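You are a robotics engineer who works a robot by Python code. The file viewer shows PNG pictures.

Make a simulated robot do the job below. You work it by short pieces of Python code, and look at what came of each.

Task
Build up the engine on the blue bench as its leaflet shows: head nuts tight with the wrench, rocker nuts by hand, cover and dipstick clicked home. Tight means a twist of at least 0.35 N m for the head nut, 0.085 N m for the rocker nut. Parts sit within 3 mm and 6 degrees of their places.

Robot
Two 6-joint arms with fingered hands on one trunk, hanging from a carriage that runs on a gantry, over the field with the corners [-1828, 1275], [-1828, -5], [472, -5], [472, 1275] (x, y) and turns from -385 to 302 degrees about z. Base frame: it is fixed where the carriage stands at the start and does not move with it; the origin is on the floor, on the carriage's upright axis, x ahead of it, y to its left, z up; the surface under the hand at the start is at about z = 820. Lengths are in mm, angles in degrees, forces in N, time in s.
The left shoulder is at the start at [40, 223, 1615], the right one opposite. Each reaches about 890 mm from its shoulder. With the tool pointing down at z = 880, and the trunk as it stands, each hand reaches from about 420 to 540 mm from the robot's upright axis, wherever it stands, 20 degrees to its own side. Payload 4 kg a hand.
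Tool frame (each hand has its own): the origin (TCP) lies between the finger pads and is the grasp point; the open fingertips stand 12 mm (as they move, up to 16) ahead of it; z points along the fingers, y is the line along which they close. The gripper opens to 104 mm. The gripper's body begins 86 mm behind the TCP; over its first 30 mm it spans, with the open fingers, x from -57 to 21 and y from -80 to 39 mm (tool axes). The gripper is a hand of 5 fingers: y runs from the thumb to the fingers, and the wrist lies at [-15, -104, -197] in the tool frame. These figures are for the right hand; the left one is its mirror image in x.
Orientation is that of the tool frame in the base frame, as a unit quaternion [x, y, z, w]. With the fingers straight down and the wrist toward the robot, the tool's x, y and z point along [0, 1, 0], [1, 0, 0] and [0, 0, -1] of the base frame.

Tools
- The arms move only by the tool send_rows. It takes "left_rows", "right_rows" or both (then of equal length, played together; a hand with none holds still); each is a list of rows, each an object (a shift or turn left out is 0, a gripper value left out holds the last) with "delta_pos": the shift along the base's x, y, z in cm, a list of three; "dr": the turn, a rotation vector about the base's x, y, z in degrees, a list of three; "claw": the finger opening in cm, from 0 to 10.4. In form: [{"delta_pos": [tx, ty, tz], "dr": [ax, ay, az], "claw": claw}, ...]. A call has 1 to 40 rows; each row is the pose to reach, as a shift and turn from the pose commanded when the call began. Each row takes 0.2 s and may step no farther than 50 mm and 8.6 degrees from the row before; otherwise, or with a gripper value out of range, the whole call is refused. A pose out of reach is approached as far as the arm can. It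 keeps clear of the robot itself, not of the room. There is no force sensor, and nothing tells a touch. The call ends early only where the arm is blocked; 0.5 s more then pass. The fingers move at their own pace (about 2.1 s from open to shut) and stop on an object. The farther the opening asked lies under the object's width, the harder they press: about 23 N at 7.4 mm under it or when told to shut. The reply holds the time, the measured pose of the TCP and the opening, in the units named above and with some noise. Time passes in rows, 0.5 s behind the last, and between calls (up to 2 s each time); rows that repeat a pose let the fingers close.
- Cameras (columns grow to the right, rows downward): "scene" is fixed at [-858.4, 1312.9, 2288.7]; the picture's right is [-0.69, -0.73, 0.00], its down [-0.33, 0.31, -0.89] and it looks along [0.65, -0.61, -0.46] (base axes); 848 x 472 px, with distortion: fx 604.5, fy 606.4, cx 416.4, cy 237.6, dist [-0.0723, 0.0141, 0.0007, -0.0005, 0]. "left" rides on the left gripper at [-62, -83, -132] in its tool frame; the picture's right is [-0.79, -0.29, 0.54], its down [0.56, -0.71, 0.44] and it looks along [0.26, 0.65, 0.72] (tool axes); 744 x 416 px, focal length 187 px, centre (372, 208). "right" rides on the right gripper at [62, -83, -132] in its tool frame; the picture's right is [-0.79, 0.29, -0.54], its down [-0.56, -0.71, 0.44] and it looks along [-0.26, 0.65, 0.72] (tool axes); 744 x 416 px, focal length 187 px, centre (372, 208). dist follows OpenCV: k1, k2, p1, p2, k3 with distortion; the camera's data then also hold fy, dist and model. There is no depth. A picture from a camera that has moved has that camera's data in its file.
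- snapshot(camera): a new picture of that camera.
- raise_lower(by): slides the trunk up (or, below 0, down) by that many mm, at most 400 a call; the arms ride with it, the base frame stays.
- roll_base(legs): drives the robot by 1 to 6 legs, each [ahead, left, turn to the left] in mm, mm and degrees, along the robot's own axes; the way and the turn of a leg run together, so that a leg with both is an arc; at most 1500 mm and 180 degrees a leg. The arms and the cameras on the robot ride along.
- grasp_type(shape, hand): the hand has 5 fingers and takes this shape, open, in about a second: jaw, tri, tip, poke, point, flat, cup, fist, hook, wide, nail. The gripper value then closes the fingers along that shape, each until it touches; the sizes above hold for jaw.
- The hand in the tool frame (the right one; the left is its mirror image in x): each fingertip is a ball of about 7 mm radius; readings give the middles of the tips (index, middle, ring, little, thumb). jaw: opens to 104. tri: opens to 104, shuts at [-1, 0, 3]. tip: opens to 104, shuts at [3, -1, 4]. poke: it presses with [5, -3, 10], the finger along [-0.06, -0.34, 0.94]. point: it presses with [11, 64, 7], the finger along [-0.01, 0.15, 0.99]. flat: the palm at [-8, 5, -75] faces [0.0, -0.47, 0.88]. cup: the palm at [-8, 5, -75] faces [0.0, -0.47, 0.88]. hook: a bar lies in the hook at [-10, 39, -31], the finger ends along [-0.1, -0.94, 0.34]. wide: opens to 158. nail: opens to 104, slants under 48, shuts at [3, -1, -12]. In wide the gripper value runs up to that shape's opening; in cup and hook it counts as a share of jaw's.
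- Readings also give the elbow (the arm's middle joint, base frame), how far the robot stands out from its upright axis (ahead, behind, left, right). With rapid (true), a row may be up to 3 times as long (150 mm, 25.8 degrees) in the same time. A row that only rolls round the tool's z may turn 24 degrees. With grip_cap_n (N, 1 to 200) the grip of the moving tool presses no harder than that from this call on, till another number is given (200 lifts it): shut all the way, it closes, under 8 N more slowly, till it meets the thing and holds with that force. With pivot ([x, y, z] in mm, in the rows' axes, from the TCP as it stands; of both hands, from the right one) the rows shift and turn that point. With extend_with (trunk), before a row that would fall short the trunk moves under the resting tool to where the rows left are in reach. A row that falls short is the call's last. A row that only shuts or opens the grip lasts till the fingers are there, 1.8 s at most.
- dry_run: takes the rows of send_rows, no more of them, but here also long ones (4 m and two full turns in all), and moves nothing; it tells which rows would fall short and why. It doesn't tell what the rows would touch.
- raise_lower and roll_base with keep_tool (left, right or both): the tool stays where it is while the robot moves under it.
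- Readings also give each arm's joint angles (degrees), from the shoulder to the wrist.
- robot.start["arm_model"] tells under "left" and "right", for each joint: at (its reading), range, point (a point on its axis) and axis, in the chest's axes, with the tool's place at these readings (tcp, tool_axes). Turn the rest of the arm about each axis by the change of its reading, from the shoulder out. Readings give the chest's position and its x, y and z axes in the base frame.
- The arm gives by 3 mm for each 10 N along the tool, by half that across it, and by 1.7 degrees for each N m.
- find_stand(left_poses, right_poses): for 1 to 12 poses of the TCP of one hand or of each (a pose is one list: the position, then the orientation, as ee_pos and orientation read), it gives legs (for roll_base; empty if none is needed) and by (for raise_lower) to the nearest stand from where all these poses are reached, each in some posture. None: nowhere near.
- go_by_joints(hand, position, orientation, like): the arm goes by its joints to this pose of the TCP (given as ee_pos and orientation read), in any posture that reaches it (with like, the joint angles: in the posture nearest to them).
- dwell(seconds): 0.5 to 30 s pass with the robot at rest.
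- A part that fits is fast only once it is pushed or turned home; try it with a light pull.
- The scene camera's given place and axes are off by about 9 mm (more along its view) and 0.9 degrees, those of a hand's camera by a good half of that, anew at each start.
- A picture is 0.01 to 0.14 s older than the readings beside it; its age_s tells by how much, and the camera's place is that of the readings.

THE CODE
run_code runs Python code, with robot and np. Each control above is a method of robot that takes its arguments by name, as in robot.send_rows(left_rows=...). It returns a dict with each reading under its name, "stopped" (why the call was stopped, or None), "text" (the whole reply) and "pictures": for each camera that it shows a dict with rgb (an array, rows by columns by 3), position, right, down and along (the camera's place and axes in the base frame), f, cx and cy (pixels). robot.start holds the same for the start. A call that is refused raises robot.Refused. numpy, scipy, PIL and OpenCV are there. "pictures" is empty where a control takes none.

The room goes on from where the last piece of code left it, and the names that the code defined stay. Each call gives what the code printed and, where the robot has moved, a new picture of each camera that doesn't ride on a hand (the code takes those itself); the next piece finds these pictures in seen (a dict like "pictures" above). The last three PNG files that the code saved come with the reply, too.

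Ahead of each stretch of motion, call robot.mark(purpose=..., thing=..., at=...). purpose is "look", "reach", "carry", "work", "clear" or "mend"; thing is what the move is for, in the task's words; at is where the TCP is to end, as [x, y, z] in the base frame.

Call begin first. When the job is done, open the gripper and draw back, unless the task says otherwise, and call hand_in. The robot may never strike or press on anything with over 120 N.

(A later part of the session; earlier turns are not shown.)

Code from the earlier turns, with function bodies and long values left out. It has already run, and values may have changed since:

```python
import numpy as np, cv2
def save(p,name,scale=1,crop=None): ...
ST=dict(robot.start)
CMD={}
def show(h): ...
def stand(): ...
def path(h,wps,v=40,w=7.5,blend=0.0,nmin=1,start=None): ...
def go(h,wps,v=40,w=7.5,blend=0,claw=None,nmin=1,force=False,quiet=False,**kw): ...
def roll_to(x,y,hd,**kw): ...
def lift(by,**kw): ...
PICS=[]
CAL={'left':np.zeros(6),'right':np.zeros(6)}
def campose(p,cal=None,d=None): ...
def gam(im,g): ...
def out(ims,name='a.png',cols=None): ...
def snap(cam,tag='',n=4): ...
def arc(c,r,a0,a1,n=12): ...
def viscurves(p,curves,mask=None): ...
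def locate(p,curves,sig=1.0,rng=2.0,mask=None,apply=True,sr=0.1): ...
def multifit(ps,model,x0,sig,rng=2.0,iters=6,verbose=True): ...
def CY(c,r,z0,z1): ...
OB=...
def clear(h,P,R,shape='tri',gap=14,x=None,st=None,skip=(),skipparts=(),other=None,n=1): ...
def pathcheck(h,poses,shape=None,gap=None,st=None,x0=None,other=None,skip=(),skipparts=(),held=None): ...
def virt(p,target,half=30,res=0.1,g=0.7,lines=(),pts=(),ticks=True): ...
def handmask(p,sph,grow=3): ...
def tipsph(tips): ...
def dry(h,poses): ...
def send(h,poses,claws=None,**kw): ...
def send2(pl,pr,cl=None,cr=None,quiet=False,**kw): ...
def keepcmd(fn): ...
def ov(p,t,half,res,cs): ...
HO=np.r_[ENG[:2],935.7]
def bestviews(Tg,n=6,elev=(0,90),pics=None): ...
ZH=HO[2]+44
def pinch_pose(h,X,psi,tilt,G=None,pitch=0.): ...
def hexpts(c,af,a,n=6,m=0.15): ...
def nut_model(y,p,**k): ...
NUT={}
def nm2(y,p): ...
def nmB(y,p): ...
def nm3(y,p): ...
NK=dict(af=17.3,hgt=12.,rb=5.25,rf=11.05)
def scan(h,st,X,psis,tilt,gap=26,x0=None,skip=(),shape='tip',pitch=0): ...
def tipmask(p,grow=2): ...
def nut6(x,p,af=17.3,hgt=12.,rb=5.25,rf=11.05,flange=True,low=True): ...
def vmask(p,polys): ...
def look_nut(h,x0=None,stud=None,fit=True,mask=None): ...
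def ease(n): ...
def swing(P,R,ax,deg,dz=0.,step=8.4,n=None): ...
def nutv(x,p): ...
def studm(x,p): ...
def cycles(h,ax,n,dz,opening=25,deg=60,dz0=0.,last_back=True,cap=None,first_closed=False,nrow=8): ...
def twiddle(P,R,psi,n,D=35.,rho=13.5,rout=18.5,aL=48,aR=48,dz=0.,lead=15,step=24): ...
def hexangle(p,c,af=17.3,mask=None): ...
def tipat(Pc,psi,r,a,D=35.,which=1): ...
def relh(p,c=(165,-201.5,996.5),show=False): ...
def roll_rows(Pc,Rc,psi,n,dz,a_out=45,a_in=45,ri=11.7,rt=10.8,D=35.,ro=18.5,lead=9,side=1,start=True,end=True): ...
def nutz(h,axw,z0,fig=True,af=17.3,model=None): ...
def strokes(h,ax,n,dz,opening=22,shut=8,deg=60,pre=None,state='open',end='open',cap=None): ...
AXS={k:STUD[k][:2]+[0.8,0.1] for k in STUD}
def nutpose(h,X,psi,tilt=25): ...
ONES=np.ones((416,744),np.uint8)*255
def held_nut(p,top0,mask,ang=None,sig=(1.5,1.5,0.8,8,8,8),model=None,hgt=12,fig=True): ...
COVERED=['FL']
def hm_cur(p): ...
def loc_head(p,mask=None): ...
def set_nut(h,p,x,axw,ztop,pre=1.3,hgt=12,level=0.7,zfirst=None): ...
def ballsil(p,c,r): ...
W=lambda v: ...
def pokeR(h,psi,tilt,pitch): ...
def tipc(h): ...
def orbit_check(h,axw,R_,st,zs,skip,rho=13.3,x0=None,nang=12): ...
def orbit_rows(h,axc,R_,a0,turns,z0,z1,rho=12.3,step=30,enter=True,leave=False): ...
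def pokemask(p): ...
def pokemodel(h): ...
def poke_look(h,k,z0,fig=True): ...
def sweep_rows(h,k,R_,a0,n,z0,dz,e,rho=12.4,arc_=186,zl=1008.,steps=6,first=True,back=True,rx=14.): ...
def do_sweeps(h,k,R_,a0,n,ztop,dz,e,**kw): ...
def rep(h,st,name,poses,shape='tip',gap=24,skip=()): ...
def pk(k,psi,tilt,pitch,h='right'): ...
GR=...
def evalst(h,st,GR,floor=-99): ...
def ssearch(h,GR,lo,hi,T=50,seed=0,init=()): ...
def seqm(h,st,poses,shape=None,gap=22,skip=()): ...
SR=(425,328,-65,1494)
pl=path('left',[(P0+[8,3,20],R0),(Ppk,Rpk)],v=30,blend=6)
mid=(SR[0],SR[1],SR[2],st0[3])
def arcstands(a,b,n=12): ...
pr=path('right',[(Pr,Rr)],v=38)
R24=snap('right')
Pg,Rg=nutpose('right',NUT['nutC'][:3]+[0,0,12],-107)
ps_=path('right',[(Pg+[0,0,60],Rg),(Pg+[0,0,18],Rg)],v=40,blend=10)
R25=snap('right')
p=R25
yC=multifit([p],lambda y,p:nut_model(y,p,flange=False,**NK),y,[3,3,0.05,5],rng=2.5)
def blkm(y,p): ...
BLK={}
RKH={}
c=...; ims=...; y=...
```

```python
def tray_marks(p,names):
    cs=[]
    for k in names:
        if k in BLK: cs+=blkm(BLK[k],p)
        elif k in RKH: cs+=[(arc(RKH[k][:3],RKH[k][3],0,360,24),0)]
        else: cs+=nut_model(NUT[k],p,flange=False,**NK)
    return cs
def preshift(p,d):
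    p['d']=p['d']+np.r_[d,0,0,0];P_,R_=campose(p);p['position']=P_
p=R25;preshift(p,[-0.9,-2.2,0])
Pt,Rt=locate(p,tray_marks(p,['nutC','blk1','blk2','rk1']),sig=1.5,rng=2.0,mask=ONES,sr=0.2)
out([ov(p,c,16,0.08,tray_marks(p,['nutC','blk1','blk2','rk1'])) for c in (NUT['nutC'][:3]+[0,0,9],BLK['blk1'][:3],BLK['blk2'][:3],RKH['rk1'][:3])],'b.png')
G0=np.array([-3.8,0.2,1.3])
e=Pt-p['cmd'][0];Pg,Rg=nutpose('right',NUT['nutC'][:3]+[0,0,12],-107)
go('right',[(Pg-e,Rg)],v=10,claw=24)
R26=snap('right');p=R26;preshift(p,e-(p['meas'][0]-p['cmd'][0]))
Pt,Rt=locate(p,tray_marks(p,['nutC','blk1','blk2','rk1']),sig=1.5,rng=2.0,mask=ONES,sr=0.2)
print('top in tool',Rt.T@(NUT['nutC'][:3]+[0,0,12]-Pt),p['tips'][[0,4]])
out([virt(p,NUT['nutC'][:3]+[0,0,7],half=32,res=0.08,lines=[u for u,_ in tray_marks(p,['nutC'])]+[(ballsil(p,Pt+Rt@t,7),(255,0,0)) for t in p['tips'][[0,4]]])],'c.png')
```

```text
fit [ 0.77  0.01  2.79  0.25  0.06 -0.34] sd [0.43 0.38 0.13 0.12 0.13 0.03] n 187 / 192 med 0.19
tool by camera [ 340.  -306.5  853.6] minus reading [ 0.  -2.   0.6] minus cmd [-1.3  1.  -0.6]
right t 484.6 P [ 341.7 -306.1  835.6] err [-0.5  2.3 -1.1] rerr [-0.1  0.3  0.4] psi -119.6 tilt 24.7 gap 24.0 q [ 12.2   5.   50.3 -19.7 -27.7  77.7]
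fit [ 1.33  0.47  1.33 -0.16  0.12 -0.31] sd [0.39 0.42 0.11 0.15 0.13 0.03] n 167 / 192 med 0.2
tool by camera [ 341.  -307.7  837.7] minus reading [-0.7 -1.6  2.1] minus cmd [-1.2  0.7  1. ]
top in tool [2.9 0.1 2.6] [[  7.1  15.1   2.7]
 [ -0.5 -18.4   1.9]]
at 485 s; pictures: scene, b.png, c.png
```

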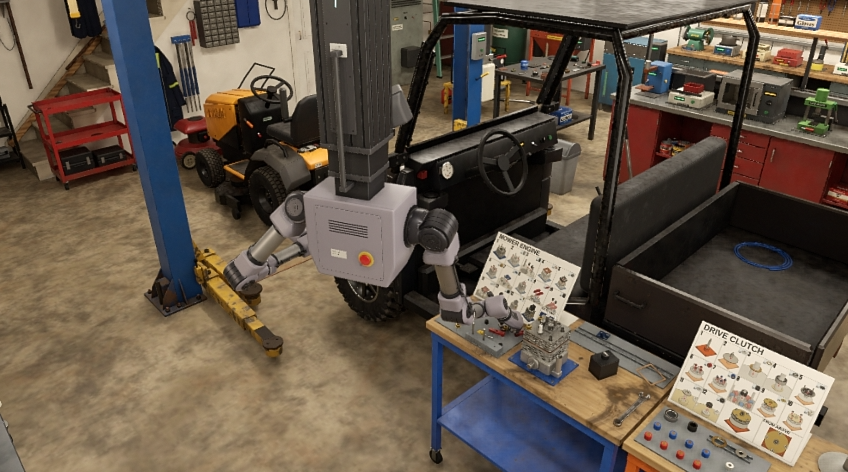

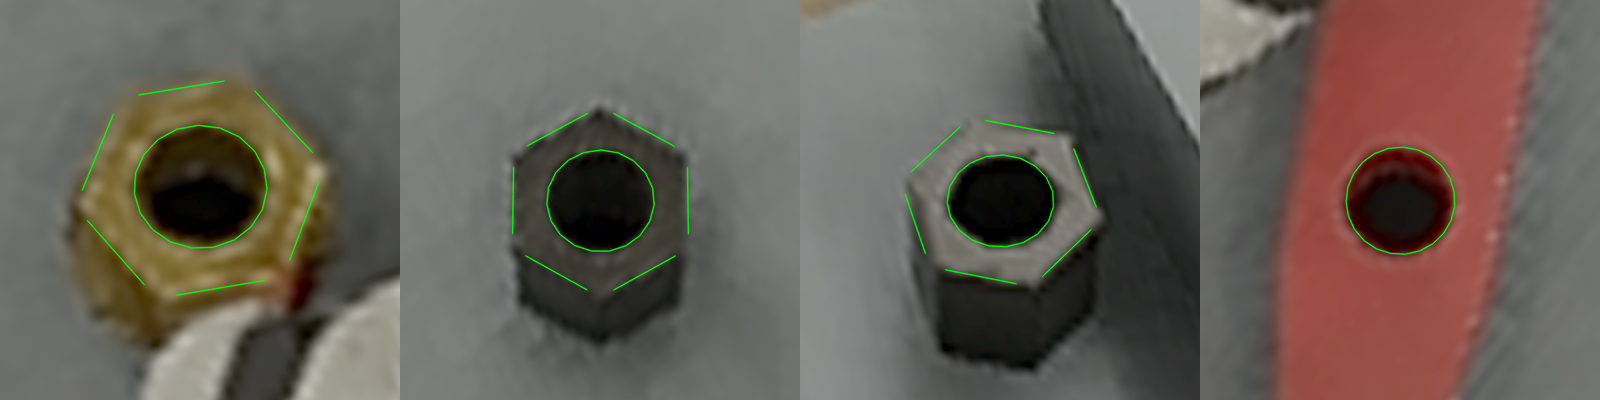

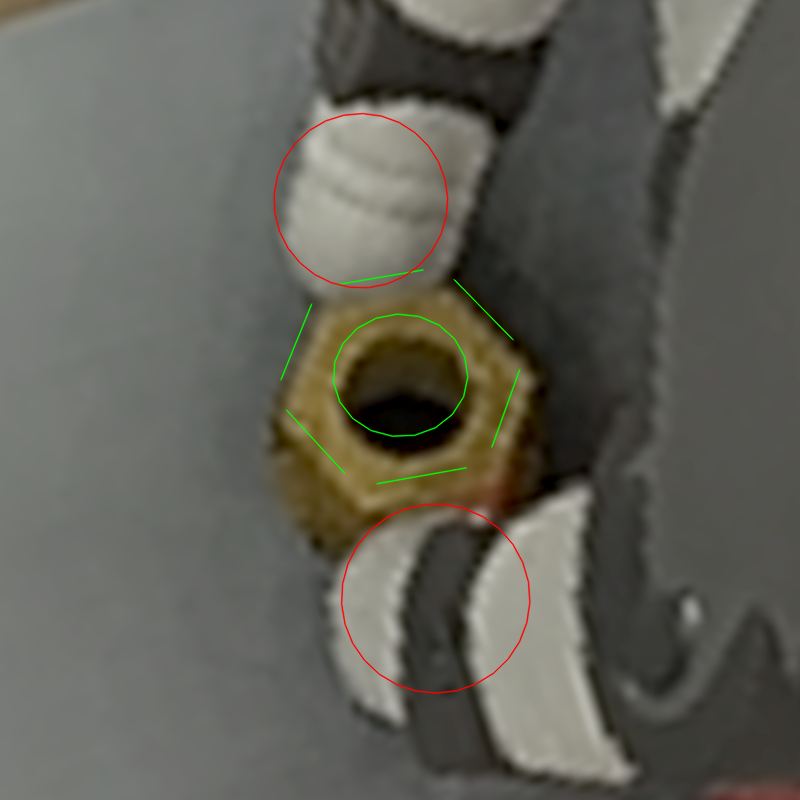

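```python
p=R26
Pt,Rt=locate(p,tray_marks(p,['blk1','blk2','rk1']),sig=1.5,rng=2.0,mask=ONES,sr=0.15)
p['mask']=None
yC=multifit([p],lambda y,p:nut_model(y,p,flange=False,**NK),NUT['nutC']+[0,1.5,0,0],[3,3,0.05,5],rng=2.0)
print('top in tool',Rt.T@(yC[:3]+[0,0,12]-Pt))
out([ov(p,c,16,0.08,tray_marks(p,['blk1','blk2','rk1'])+nut_model(yC,p,**NK)) for c in (NUT['nutC'][:3]+[0,0,9],BLK['blk1'][:3],BLK['blk2'][:3],RKH['rk1'][:3])],'b.png')
print(CAL)
```

```text
fit [ 0.19 -0.11 -0.07  0.04  0.06 -0.  ] sd [0.33 0.37 0.11 0.13 0.11 0.03] n 132 / 136 med 0.13
tool by camera [ 341.1 -307.7  837.6] minus reading [-0.6 -1.6  2. ] minus cmd [-1.2  0.7  0.9]
fit [ 344.73 -307.52  824.5    14.84] sd [0.07 0.09 0.05 1.59] med [0.12]
top in tool [ 2.3 -1.9  2.4]
{'left': array([ 3.5, -1.1, -0.9, -0.2,  0.1, -0. ]), 'right': array([ 1.7, -1. , -6.1, -0.5,  0.5, -0.1])}
at 485 s; pictures: b.png
```

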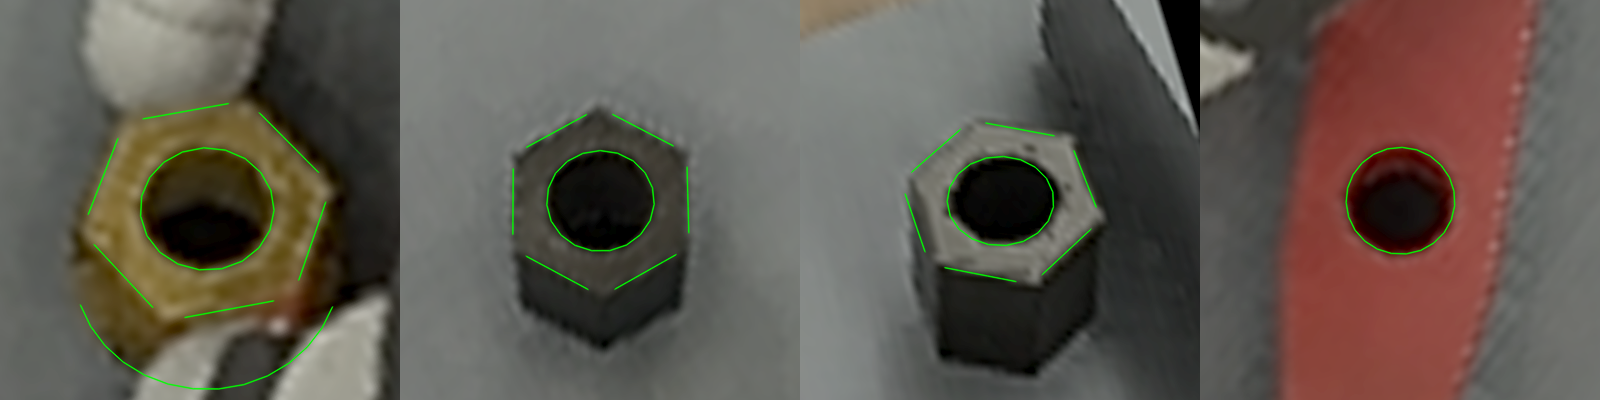

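```python
d=Rt@(np.array([2.3,-1.9,2.4])-np.array([3.6,-0.3,1.8]));d[2]=0.5;print(d)
P,R=CMD['right']
send('right',[(P+d,R)]*4,[24,0,0,0],grip_cap_n=8);show('right');print(ST['right_fingertips'][0],ST['right_fingertips'][4])
R27=snap('right');p=R27;preshift(p,Pt-R26['cmd'][0]-(p['meas'][0]-p['cmd'][0]))
Pt,Rt=locate(p,tray_marks(p,['blk1','blk2','rk1']),sig=1.5,rng=2.0,mask=ONES,sr=0.15)
im=virt(p,Pt+Rt@[3.6,-0.3,4],half=20,res=0.04);out([im],'b.png')
THUMBMASK_R=vmask(p,[[(1000-a,b) for a,b in [(0,250),(120,440),(300,530),(440,540),(560,590),(660,700),(700,1000),(0,1000)]]])
x,top,Rl=held_nut(p,np.array([3.6,-0.3,1.8]),THUMBMASK_R)
```

```text
[-0.   1.9  0.5]
right t 486.3 P [ 340.9 -305.5  837.4] err [-1.3  1.   0.2] rerr [-0.1  0.3  0.4] psi -119.6 tilt 24.7 gap 13.2 q [ 11.8   4.9  51.  -19.4 -28.   77.5]
[7.3, 12.9, 3.7] [0.4, -13.3, 2.7]
fit [ 0.33 -1.16  0.59  0.    0.03 -0.23] sd [0.34 0.37 0.11 0.13 0.11 0.03] n 134 / 136 med 0.12
tool by camera [ 341.2 -306.4  837.7] minus reading [ 0.3 -0.9  0.3] minus cmd [-1.   0.1  0.5]
fit [ 344.6  -307.26  837.35   -1.66    0.71 -101.01] sd [0.16 0.33 0.7  0.95 0.89 2.15] med [0.11]
top in tool [ 2.9 -0.9  1.8] foot [ 344.4 -307.6  825.4]
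at 486 s; pictures: scene, b.png, a.png
```

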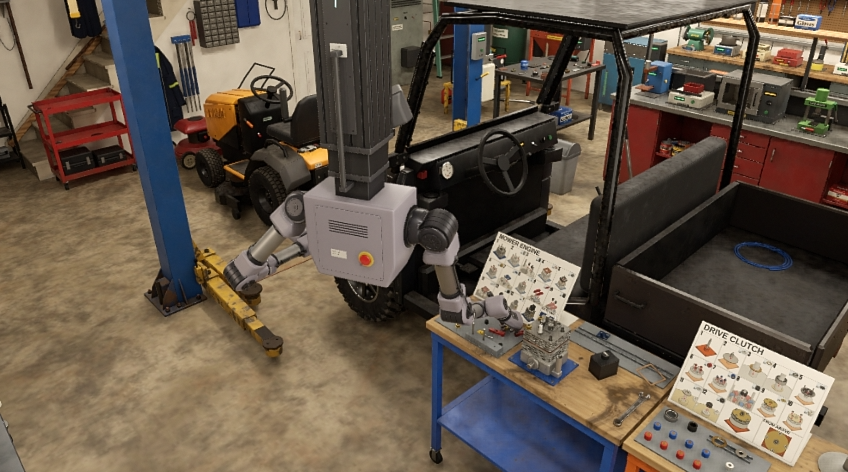

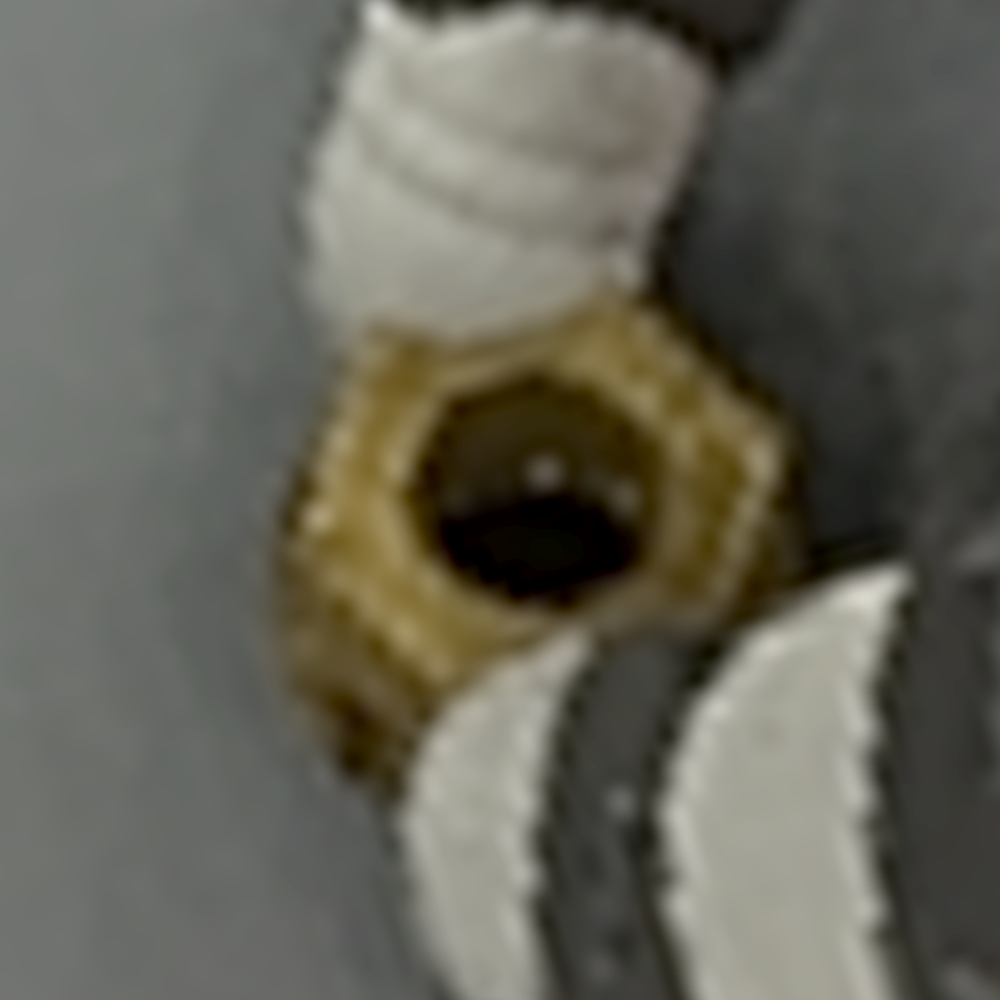

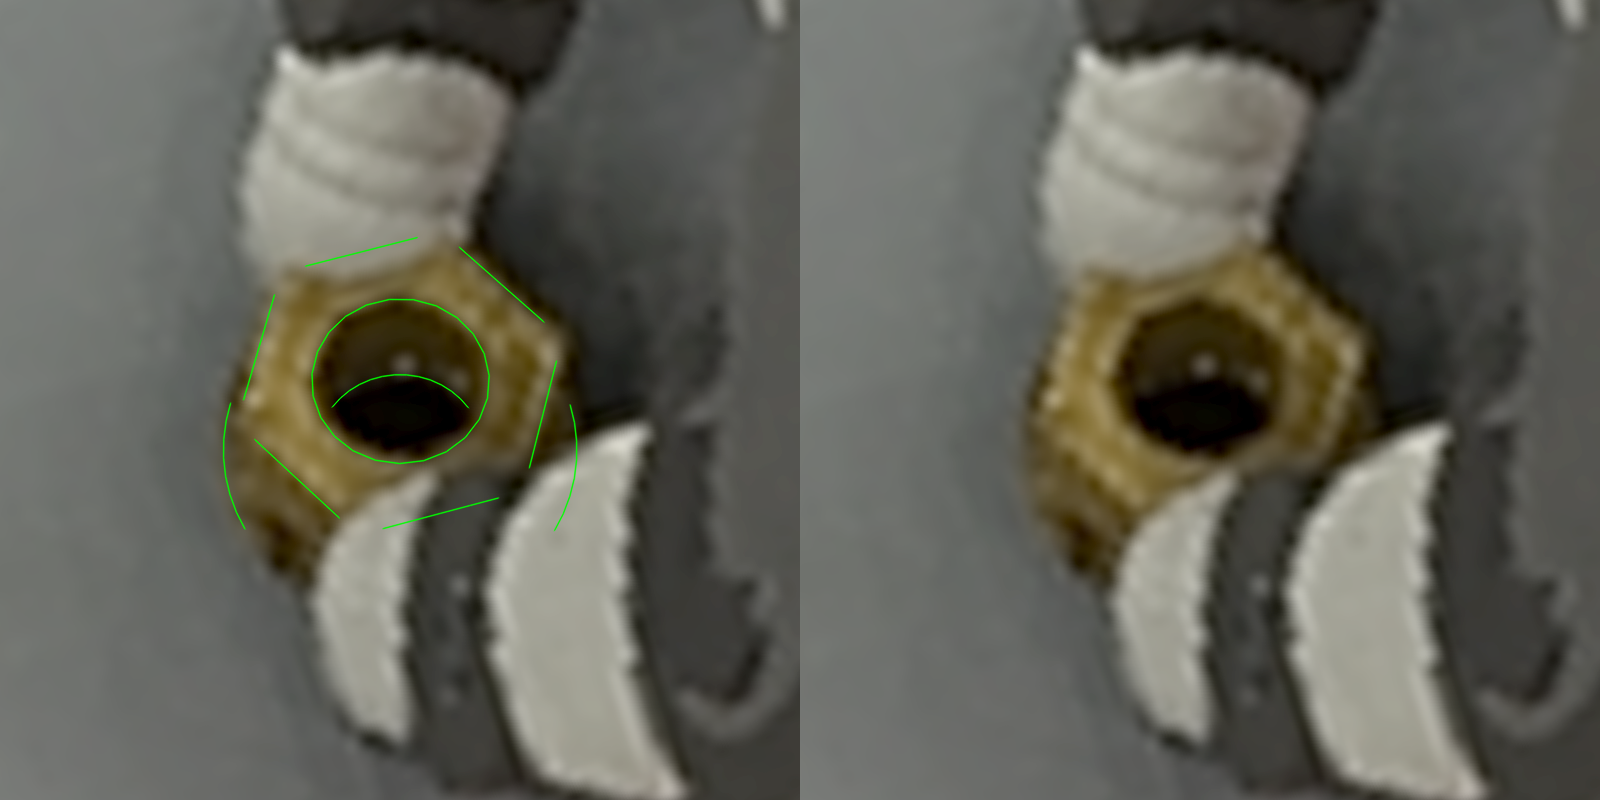

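```python
OB.pop('nutC',None)
GR_=np.array([2.9,-0.9,1.8])
def nutpose_r(X,psi,tilt=25): return pinch_pose('right',X,psi,tilt,G=GR_)
P0,R0=CMD['right']
P1,R1=nutpose_r(np.r_[AXS['FR'],996.3+12+7],-110)
robot.mark(purpose='carry',thing='head nut',at=[float(v) for v in P1-[0,0,18]])
held=np.array([[3,-1,5,12.]])
best=None
for wp in ([[325,-270,1010],[220,-225,1085],[100,-200,1075]],[[330,-280,1020],[240,-250,1095],[95,-215,1085]]):
    ps_=[(P0+[0,0,6],R0)]+path('right',[(P0+[0,0,55],R0),(wp[0],R0),(wp[1],R1),(wp[2],R1),(P1+[0,0,18],R1),(P1,R1)],v=38,blend=16,start=(P0+[0,0,6],R0))
    c=pathcheck('right',ps_,'tip',12,held=held,skip=('tray','table','studFR','rk1','rk2'));print(c,dry('right',ps_))
    if best is None and c['margin']>3 and c['clear'][0]>12: best=ps_
send('right',best);show('right')
R28=snap('right');p=R28;preshift(p,[-0.3,-0.8,0.5])
def tipmask(p,grow=2):
    s=1 if p['cam']=='left' else -1;T_=p['tips']*[s,1,1];sp=np.vstack([tipsph(T_),[[-3,-1,5,12]]]);sp[:,0]*=s
    return handmask(p,sp,grow)
Pt,Rt=loc_head(p)
x,top,Rl=held_nut(p,top,THUMBMASK_R)
out([ov(p,HO+[0,-10,50],90,0.2,viscurves(p,hm_cur(p),tipmask(p)))],'b.png')
```

```text
{'margin': -73.6, 'clear': (20.8, 'head', 'held', 15), 'jump': 50, 'n': 16, 'x': array([-62.7,  80.3,  98.6, -26.7, -24.7, 168.4])} (False, "right hand would fall short: row 12, 13, 14, 15, 16 (row 12: the arm can't take that pose from this posture; short by 19.0 mm and 0.0 degrees; another posture of the arm reaches the last pose; with extend_with the robot looks for a place from which the rows are in reach)")
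{'margin': -89.9, 'clear': (20.8, 'head', 'held', 15), 'jump': 50, 'n': 16, 'x': array([-61.1,  78.3,  99.1, -24.1, -24.6, 163.7])} (False, "right hand would fall short: row 12, 13, 14, 15, 16 (row 12: the arm can't take that pose from this posture; short by 25.0 mm and 0.0 degrees; another posture of the arm reaches the last pose; with extend_with the robot looks for a place from which the rows are in reach)")
Traceback (most recent call last):
  File "code268", line 13, in <module>
    send('right',best);show('right')
    ~~~~^^^^^^^^^^^^^^
  File "code159", line 8, in send
    for i in range(0,len(poses),40):
                     ~~~^^^^^^^
TypeError: object of type 'NoneType' has no len()
at 486 s; pictures: scene
```

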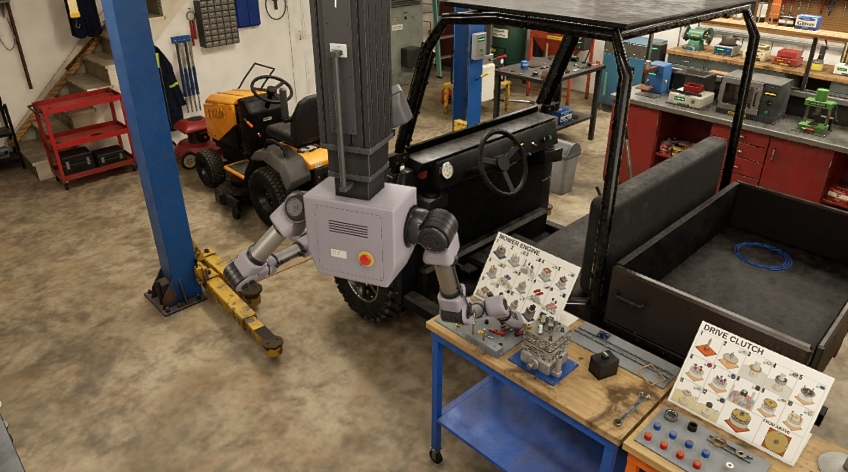

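```python
st_=stand()
for psi in (-110,-120,-130):
    rep('right',st_,'stroke %d'%psi,[nutpose_r(np.r_[AXS['FR'],997.5],a) for a in np.linspace(psi,psi-62,6)],gap=22,skip=('studFR','head'))
    P1,R1=nutpose_r(np.r_[AXS['FR'],996.3+12+7],psi)
    for wp in ([[325,-280,1000],[220,-275,1078],[100,-255,1072]],[[320,-250,990],[225,-190,1045],[110,-165,1040]]):
        Rm_=nutpose_r([0,0,0],psi-8)[1]
        ps_=[(P0+[0,0,6],R0)]+path('right',[(P0+[0,0,55],R0),(wp[0],R0),(wp[1],Rm_),(wp[2],Rm_),(P1+[0,0,14],R1),(P1,R1)],v=38,blend=14,start=(P0+[0,0,6],R0))
        c=pathcheck('right',ps_,'tip',12,held=held,skip=('tray','table','studFR','rk1','rk2'));print(psi,c,dry('right',ps_)[0])
```

```text
stroke -110 m 18 [-20.  31. 105.  -9. -87. 139.] (5.3, 'plug', 'thumb')
-110 {'margin': -32.1, 'clear': (12.6, 'rstudR', 'held', 12), 'jump': 26, 'n': 16, 'x': array([-62.7,  80.3,  98.6, -26.7, -24.7, 168.4])} False
-110 {'margin': -29.8, 'clear': (13.8, 'plug', 'indextip', 11), 'jump': 31, 'n': 15, 'x': array([-61.1,  78.3,  99.1, -24.1, -24.6, 163.7])} False
stroke -120 m 21 [-15.  28. 102. -11. -94. 144.] (1.1, 'plug', 'thumb')
-120 {'margin': -40.2, 'clear': (12.1, 'rstudR', 'held', 12), 'jump': 19, 'n': 16, 'x': array([-66. ,  88.3, 103. , -21.6, -36.2, 172. ])} False
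-120 {'margin': -10.7, 'clear': (13.7, 'plug', 'held', 12), 'jump': 22, 'n': 15, 'x': array([-52.3,  67.2, 105.9,  -6.9, -37. , 142.4])} False
stroke -130 m 14 [ -10.   26.   99.  -11. -101.  149.] (-0.9, 'plug', 'thumb')
-130 {'margin': 16.5, 'clear': (11.8, 'rstudR', 'held', 12), 'jump': 13, 'n': 16, 'x': array([-45.4,  58.9, 109.2,  -2.1, -49.1, 136.2])} True
-130 {'margin': 16.5, 'clear': (13.7, 'plug', 'held', 13), 'jump': 15, 'n': 16, 'x': array([-45.4,  58.9, 109.2,  -2.1, -49.1, 136.2])} True
at 486 s; pictures: scene
```

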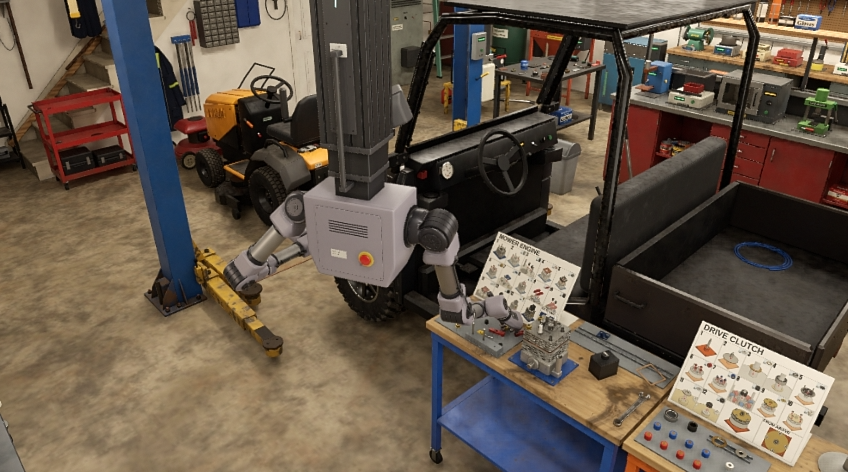

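```python
psi=-129;P1,R1=nutpose_r(np.r_[AXS['FR'],996.3+12+7],psi);Rm_=nutpose_r([0,0,0],psi-8)[1]
wp=[[320,-250,990],[225,-190,1052],[108,-163,1047]]
ps_=[(P0+[0,0,6],R0)]+path('right',[(P0+[0,0,55],R0),(wp[0],R0),(wp[1],Rm_),(wp[2],Rm_),(P1+[0,0,14],R1),(P1,R1)],v=38,blend=14,start=(P0+[0,0,6],R0))
c=pathcheck('right',ps_,'tip',12,held=held,skip=('tray','table','studFR','rk1','rk2'));print(c);assert c['margin']>5 and c['clear'][0]>12
robot.mark(purpose='carry',thing='head nut',at=[float(v) for v in P1-[0,0,18]])
send('right',ps_);show('right')
R28=snap('right');p=R28;preshift(p,[-0.3,-0.8,0.5])
def tipmask(p,grow=2):
    s=1 if p['cam']=='left' else -1;T_=p['tips']*[s,1,1];sp=np.vstack([tipsph(T_),[[-3,-1,5,12]]]);sp[:,0]*=s
    return handmask(p,sp,grow)
Pt,Rt=loc_head(p)
x,top,Rl=held_nut(p,top,THUMBMASK_R)
out([ov(p,HO+[0,-10,50],90,0.2,viscurves(p,hm_cur(p),tipmask(p)))],'b.png')
```

```text
{'margin': 15.1, 'clear': (16.3, 'plug', 'held', 13), 'jump': 15, 'n': 16, 'x': array([-46. ,  59.7, 109. ,  -2.3, -47.9, 136.6])}
right t 490.1 P [  64.4 -197.  1014.1] err [-1.6  2.3 -1.6] rerr [0.2 0.2 0.3] psi -141.7 tilt 24.7 gap 11.8 q [-46.5  60.  109.   -2.4 -47.6 136.8]
fit [-0.1  -0.57  0.92  0.14 -0.15 -0.17] sd [0.31 0.4  0.35 0.12 0.07 0.08] n 132 / 148 med 0.22
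tool by camera [  64.3 -198.5 1015.5] minus reading [-0.1 -1.5  1.4] minus cmd [-1.8  0.8 -0.2]
fit [  67.34 -200.4  1015.04   -2.58    2.03 -130.9 ] sd [0.25 0.25 0.71 0.83 0.77 2.4 ] med [0.1]
top in tool [ 2.9 -1.1  1.9] foot [  66.9 -200.9 1003.1]
at 490 s; pictures: scene, a.png, b.png
```

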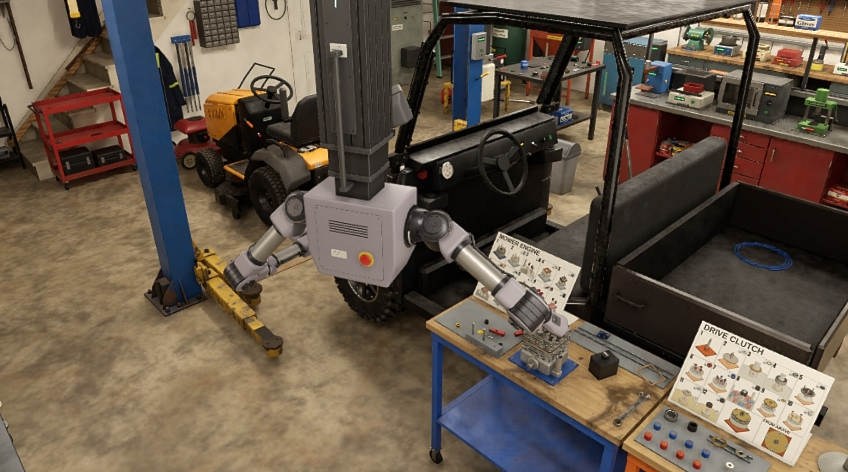

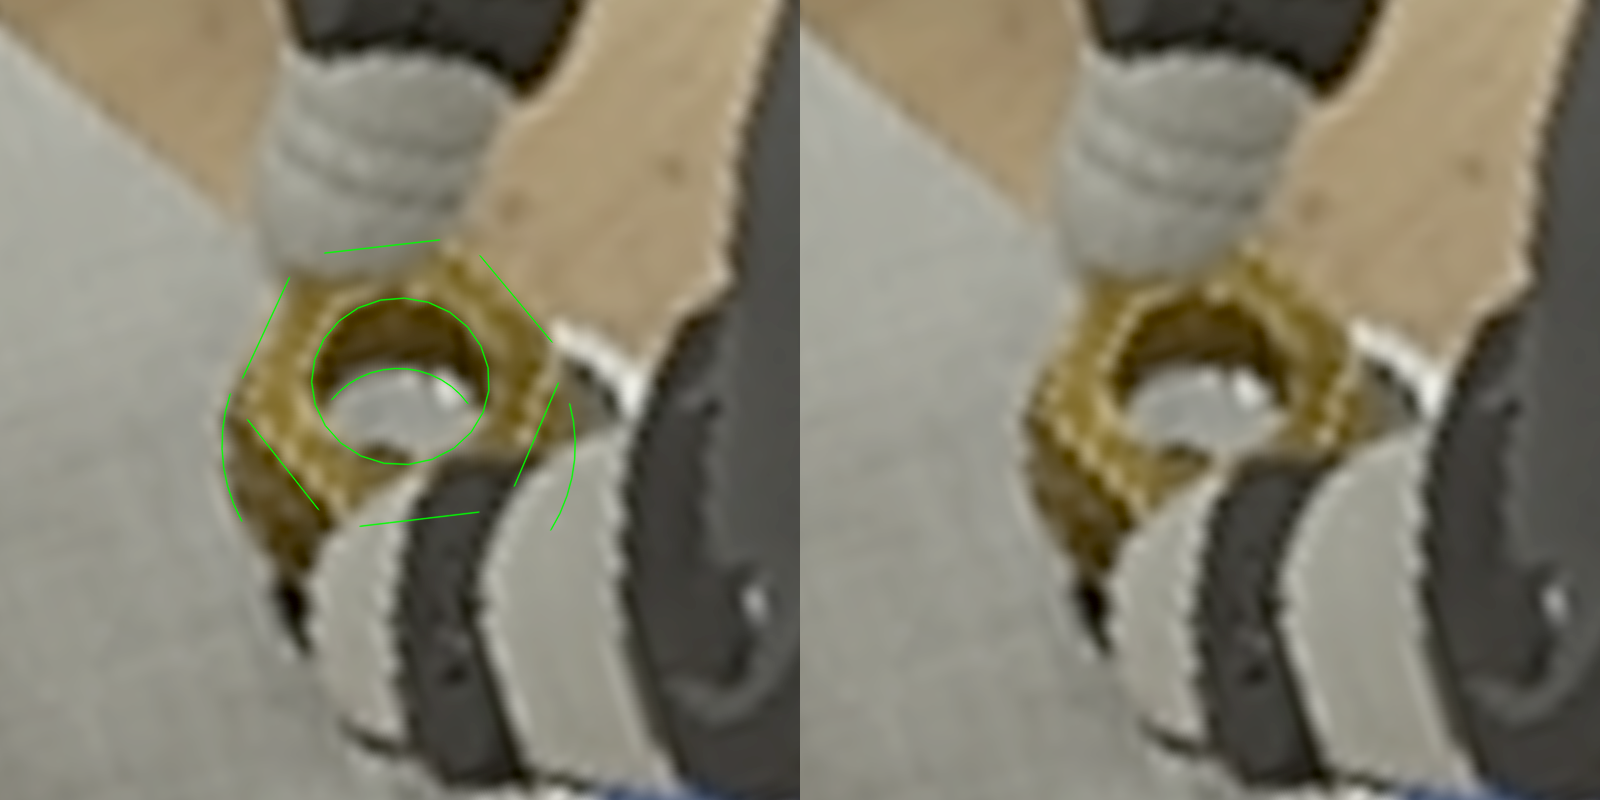

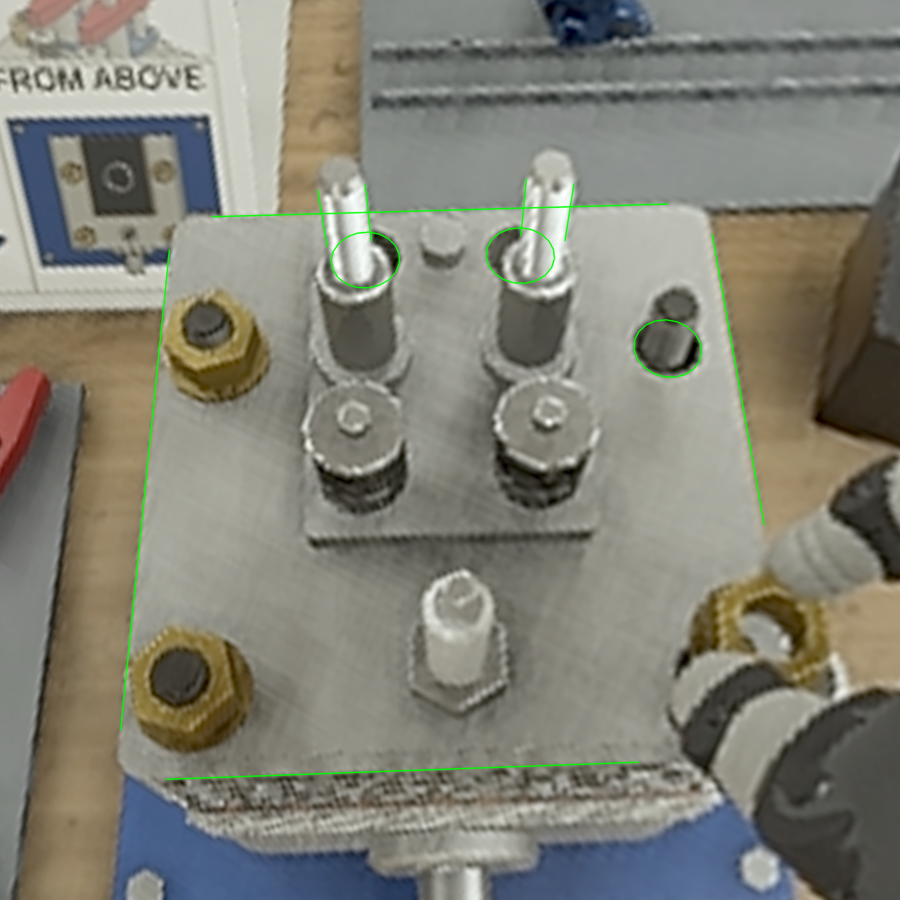

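```python
ps_=set_nut('right',R28,x,AXS['FR'],997.9,pre=1.3,level=0.5);print([(P-CMD['right'][0]).round(1).tolist() for P,_ in ps_])
ps_=[(ps_[0][0]+[0,0,1.5],ps_[0][1])]+ps_
send('right',ps_);show('right')
R29=snap('right');p=R29;preshift(p,[-0.3,-0.8,0.8]);Pt,Rt=loc_head(p)
p['mask']=THUMBMASK_R;x=multifit([p],nutv,np.r_[AXS['FR'],997.9,-129],[0.4,0.4,3,6],rng=1.5);print('top in tool',Rt.T@(x[:3]-Pt))
out([virt(p,x[:3]-[0,0,3],half=24,res=0.06,lines=[u for u,_ in nutv(x,p)]),virt(p,x[:3]-[0,0,3],half=24,res=0.06)],'a.png')
```

```text
[[1.7, -0.7, -2.0], [1.7, -0.7, -5.0], [1.7, -0.7, -8.0], [1.7, -0.7, -11.0], [1.7, -0.7, -13.5], [1.7, -0.7, -16.0], [1.7, -0.7, -18.4]]
right t 492.0 P [  66.  -198.5  997.4] err [-1.7  1.5  0.2] rerr [-0.1  0.2  0.2] psi -142.1 tilt 25.0 gap 11.0 q [-41.4  53.9 106.4   0.1 -47.2 128. ]
fit [ 0.5  -0.59  0.51  0.03 -0.13 -0.11] sd [0.3  0.4  0.32 0.12 0.07 0.08] n 129 / 147 med 0.24
tool by camera [  66.3 -199.1  998.6] minus reading [ 0.3 -0.6  1.2] minus cmd [-1.4  0.9  1.3]
fit [  68.98 -201.35  997.76 -125.4 ] sd [0.25 0.26 0.81 2.53] med [0.21]
top in tool [ 2.8 -0.5  2.2]
at 492 s; pictures: scene, a.png
```

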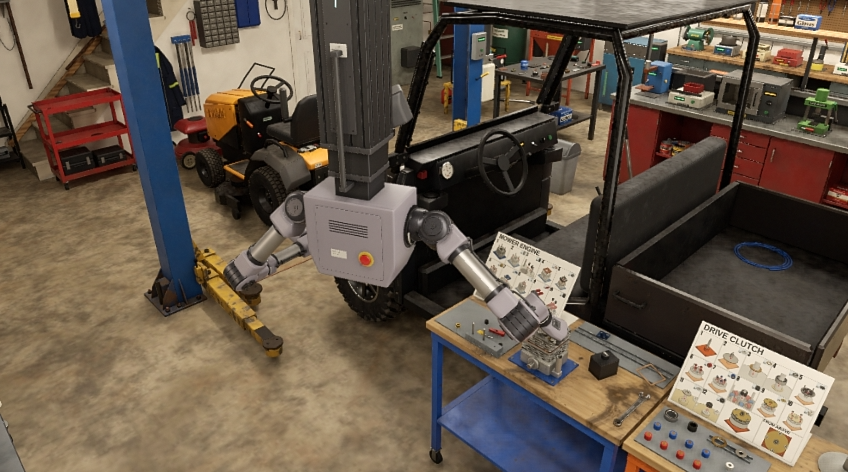

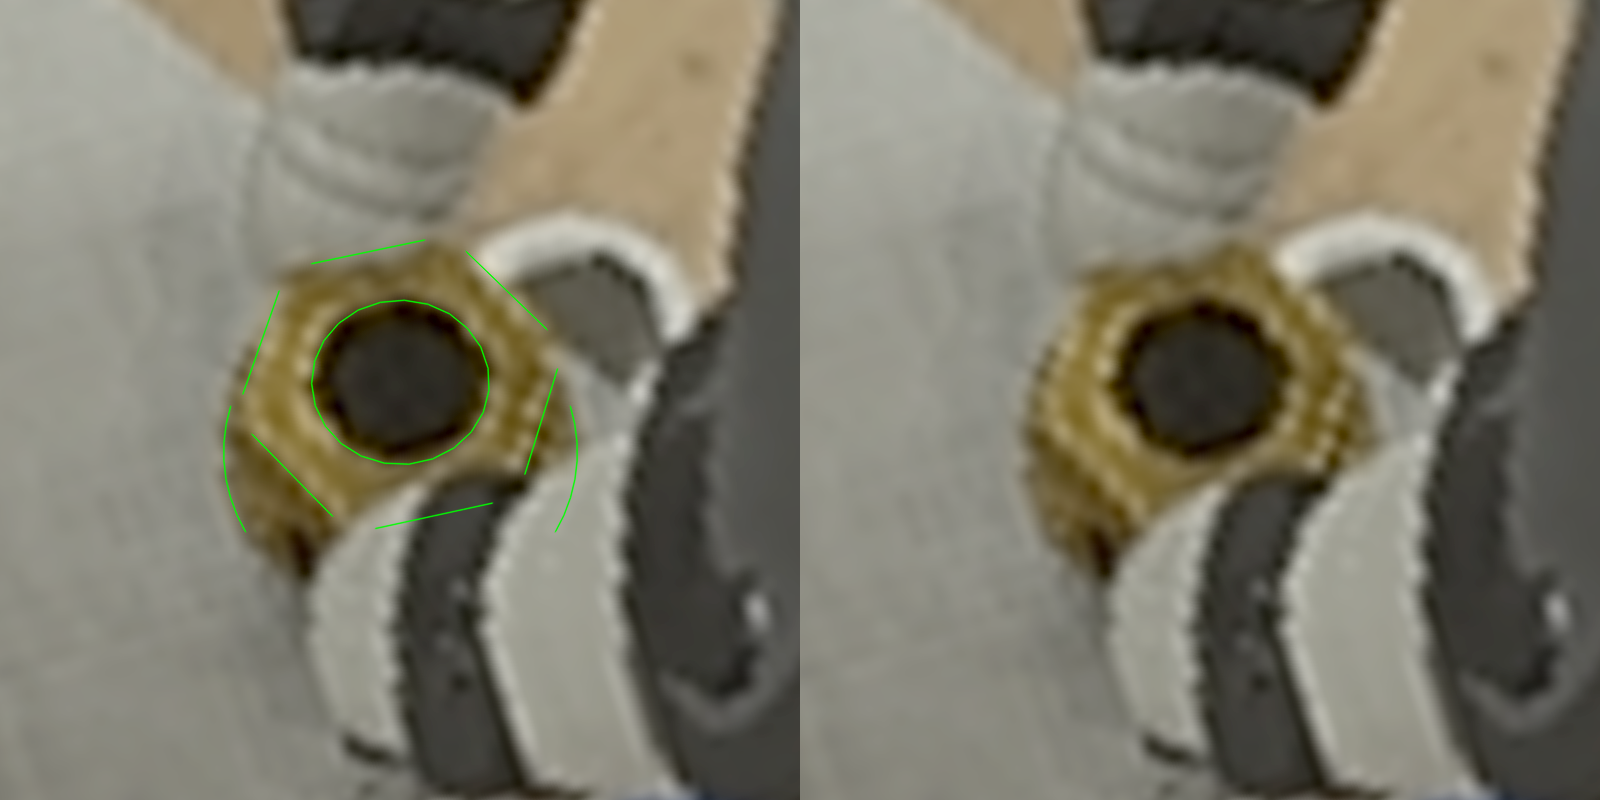

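```python
P0,R0=CMD['right'];ntop=Rt.T@(x[:3]-Pt);AX=P0+R0@ntop
robot.mark(purpose='work',thing='head nut',at=[float(v) for v in P0])
s=swing(P0,R0,AX,-50,-0.3,n=7);Pe,Re=s[-1]
print(pathcheck('right',s,'tip',13,skip=('studFR','head')),clear('right',Pe+[0,0,3],Re,'tip',22,skip=('studFR','head')))
send('right',s+[(Pe+[0,0,2.0],Re),(Pe+[0,0,3.6],Re)]);show('right')
R30=snap('right');p=R30;preshift(p,[-0.3,-0.8,0.8]);Pt,Rt=loc_head(p)
p['mask']=THUMBMASK_R;x=multifit([p],nutv,np.r_[AXS['FR'],997.7,-173],[0.3,0.3,3,6],rng=1.5);print('top in tool',Rt.T@(x[:3]-Pt))
out([virt(p,x[:3]-[0,0,3],half=24,res=0.06,lines=[u for u,_ in nutv(x,p)]),virt(p,x[:3]-[0,0,3],half=24,res=0.06)],'a.png')
```

```text
{'margin': 23.2, 'clear': (3.3, 'plug', 'thumb', 6), 'jump': 8, 'n': 7, 'x': array([-16.5,  29.7, 103.2,  -8.1, -91.8, 142.8])} (1.6, 'plug', 'thumb')
right t 494.0 P [  70.1 -195.9  998.2] err [-0.3  2.9 -2.3] rerr [ 0.2 -0.1 -0.1] psi 167.5 tilt 24.9 gap 11.5 q [-16.9  30.2 103.8  -7.4 -92.2 143. ]
fit [-1.53  0.59  1.68 -0.05  0.11  0.15] sd [0.18 0.32 0.17 0.1  0.05 0.06] n 137 / 146 med 0.21
tool by camera [  68.4 -197.2  998.7] minus reading [-1.7 -1.3  0.5] minus cmd [-2.   1.6 -1.8]
fit [  68.88 -201.6   998.11 -178.93] sd [0.27 0.08 0.66 2.5 ] med [0.2]
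top in tool [ 3.6 -1.2  2.4]
at 494 s; pictures: scene, a.png
```

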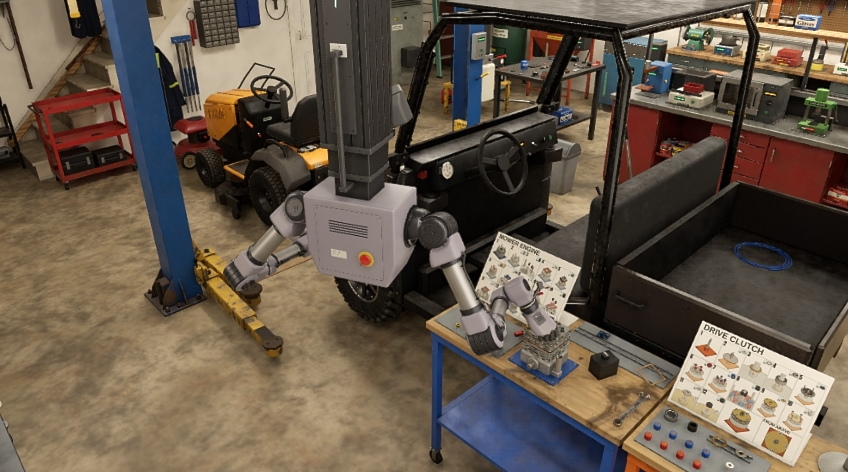

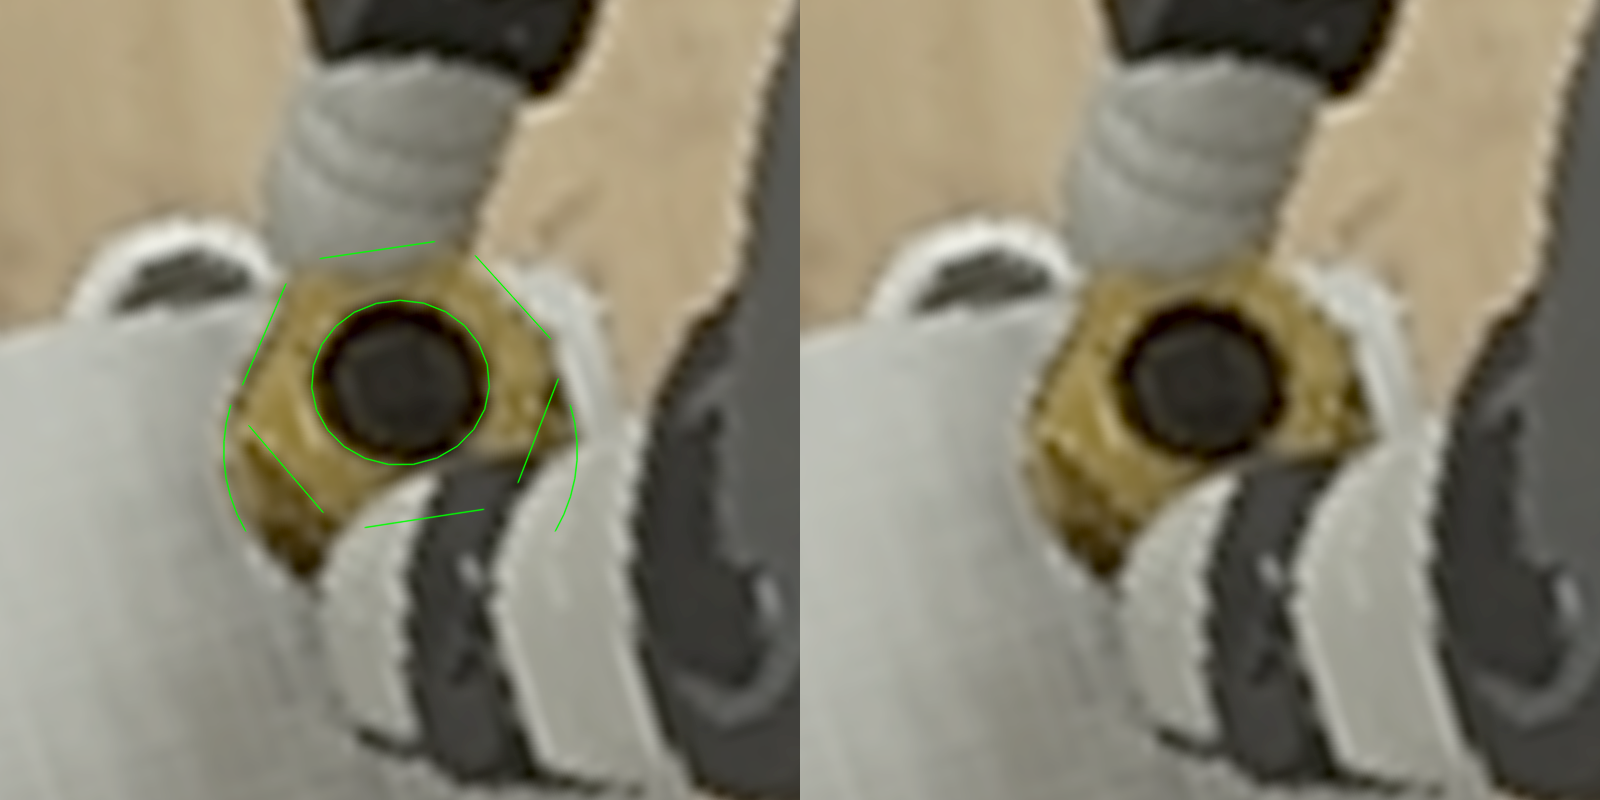

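```python
COVERED.append('FR');OB['nutFR']=CY(AXS['FR'],11,ZH,998)
P0,R0=CMD['right'];y=NUT['nutA']
cands={}
for psi in (-28,-148):
    Pg,Rg=nutpose_r(y[:3]+[0,0,12],psi)
    for nm,wp,pm in (('a',[[110,-180,1052],[260,-190,1030],[450,-190,950]],(-150,-110,-45)),('b',[[100,-215,1062],[260,-240,1040],[460,-200,950]],(-150,-100,-40))):
        if psi==-148: pm=(-165,-155,-148)
        Rs=[nutpose_r([0,0,0],a)[1] for a in pm]
        ps_=[(P0,R0),(P0+[0,0,7],R0)]+path('right',[(P0+[0,0,30],R0)]+list(zip(wp,Rs))+[(Pg+[0,0,50],Rg),(Pg+[0,0,18],Rg)],v=40,blend=12,start=(P0+[0,0,7],R0))
        c=pathcheck('right',ps_[3:],'tip',24,skip=('nutA',));cands[psi,nm]=ps_;print(psi,nm,c,dry('right',ps_)[0])
    print(clear('right',Pg,Rg,'tip',24,x=c['x'],st=stand(),skip=('nutA','tray','table'),n=3))
```

```text
-28 a {'margin': 12.6, 'clear': (8.1, 'plug', 'thumbtip', 0), 'jump': 10, 'n': 22, 'x': array([ 16. ,   1.2,  61.4,  38.6, -60.3, -30.6])} True
-28 b {'margin': 12.6, 'clear': (10.3, 'plug', 'thumbtip', 0), 'jump': 10, 'n': 22, 'x': array([ 16. ,   1.2,  61.4,  38.6, -60.3, -30.6])} True
[(27.1, 'holder', 'thumb'), (31.0, 'rods', 'thumb'), (35.2, 'dip', 'little')]
-148 a {'margin': -10.9, 'clear': (9.5, 'plug', 'thumbtip', 0), 'jump': 10, 'n': 15, 'x': array([  9.3, -20. ,  47.6, -68.2, -59.7, 143.3])} False
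-148 b {'margin': -10.8, 'clear': (14.1, 'plug', 'thumbtip', 0), 'jump': 9, 'n': 15, 'x': array([  9.3, -20. ,  47.6, -68.2, -59.7, 143.3])} False
[(20.2, 'holder', 'index'), (29.8, 'rods', 'middle'), (30.0, 'dip', 'index')]
at 494 s; pictures: scene
```

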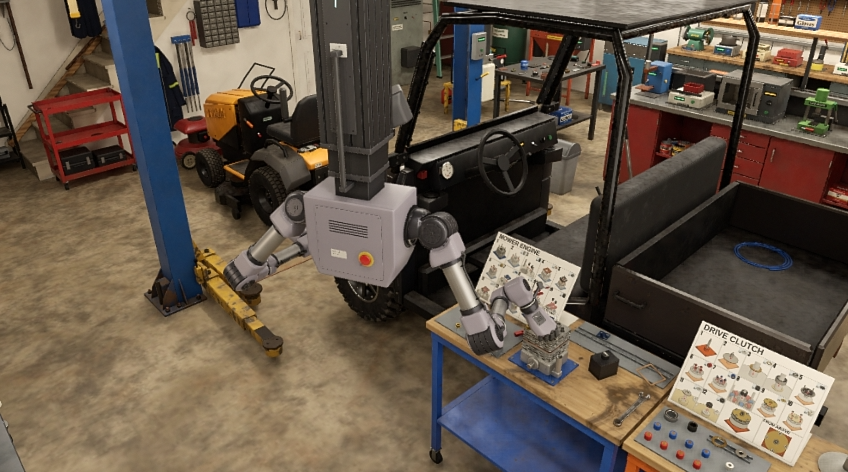

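```python
Pg,Rg=nutpose_r(y[:3]+[0,0,12],-28)
Rs=[nutpose_r([0,0,0],a)[1] for a in (-160,-105,-40)]
ps_=[(P0,R0),(P0+[0,0,8],R0)]+path('right',[(P0+[-2,0,42],R0)]+list(zip([[105,-200,1068],[260,-225,1045],[460,-200,950]],Rs))+[(Pg+[0,0,50],Rg),(Pg+[0,0,18],Rg)],v=40,blend=12,start=(P0+[0,0,8],R0))
c=pathcheck('right',ps_[3:],'tip',24,skip=('nutA',));print(c);assert c['margin']>3
robot.mark(purpose='reach',thing='head nut',at=[float(v) for v in Pg])
send('right',ps_,[20]*4+[28]*(len(ps_)-4));show('right')
R31=snap('right');p=R31;p['mask']=None
yA=multifit([p],lambda y,p:nut_model(y,p,flange=False,**NK),y,[3,3,0.05,5],rng=2.5)
out([ov(p,y[:3]+[0,0,7],32,0.08,nut_model(yA,p,**NK))],'c.png');save(p,'a.png',1.5)
```

```text
{'margin': 12.6, 'clear': (19.0, 'plug', 'thumbtip', 0), 'jump': 10, 'n': 22, 'x': array([ 16. ,   1.2,  61.4,  38.6, -60.3, -30.6])}
right t 500.3 P [ 486.7 -182.3  853.7] err [-1.1  1.8 -1.2] rerr [-0.2  0.2  0.4] psi -40.6 tilt 24.8 gap 24.7 q [ 15.9   1.1  61.7  38.3 -60.6 -30.8]
fit [ 487.92 -180.62  824.5    33.16] sd [0.09 0.08 0.05 1.88] med [0.16]
at 500 s; pictures: scene, c.png, a.png
```

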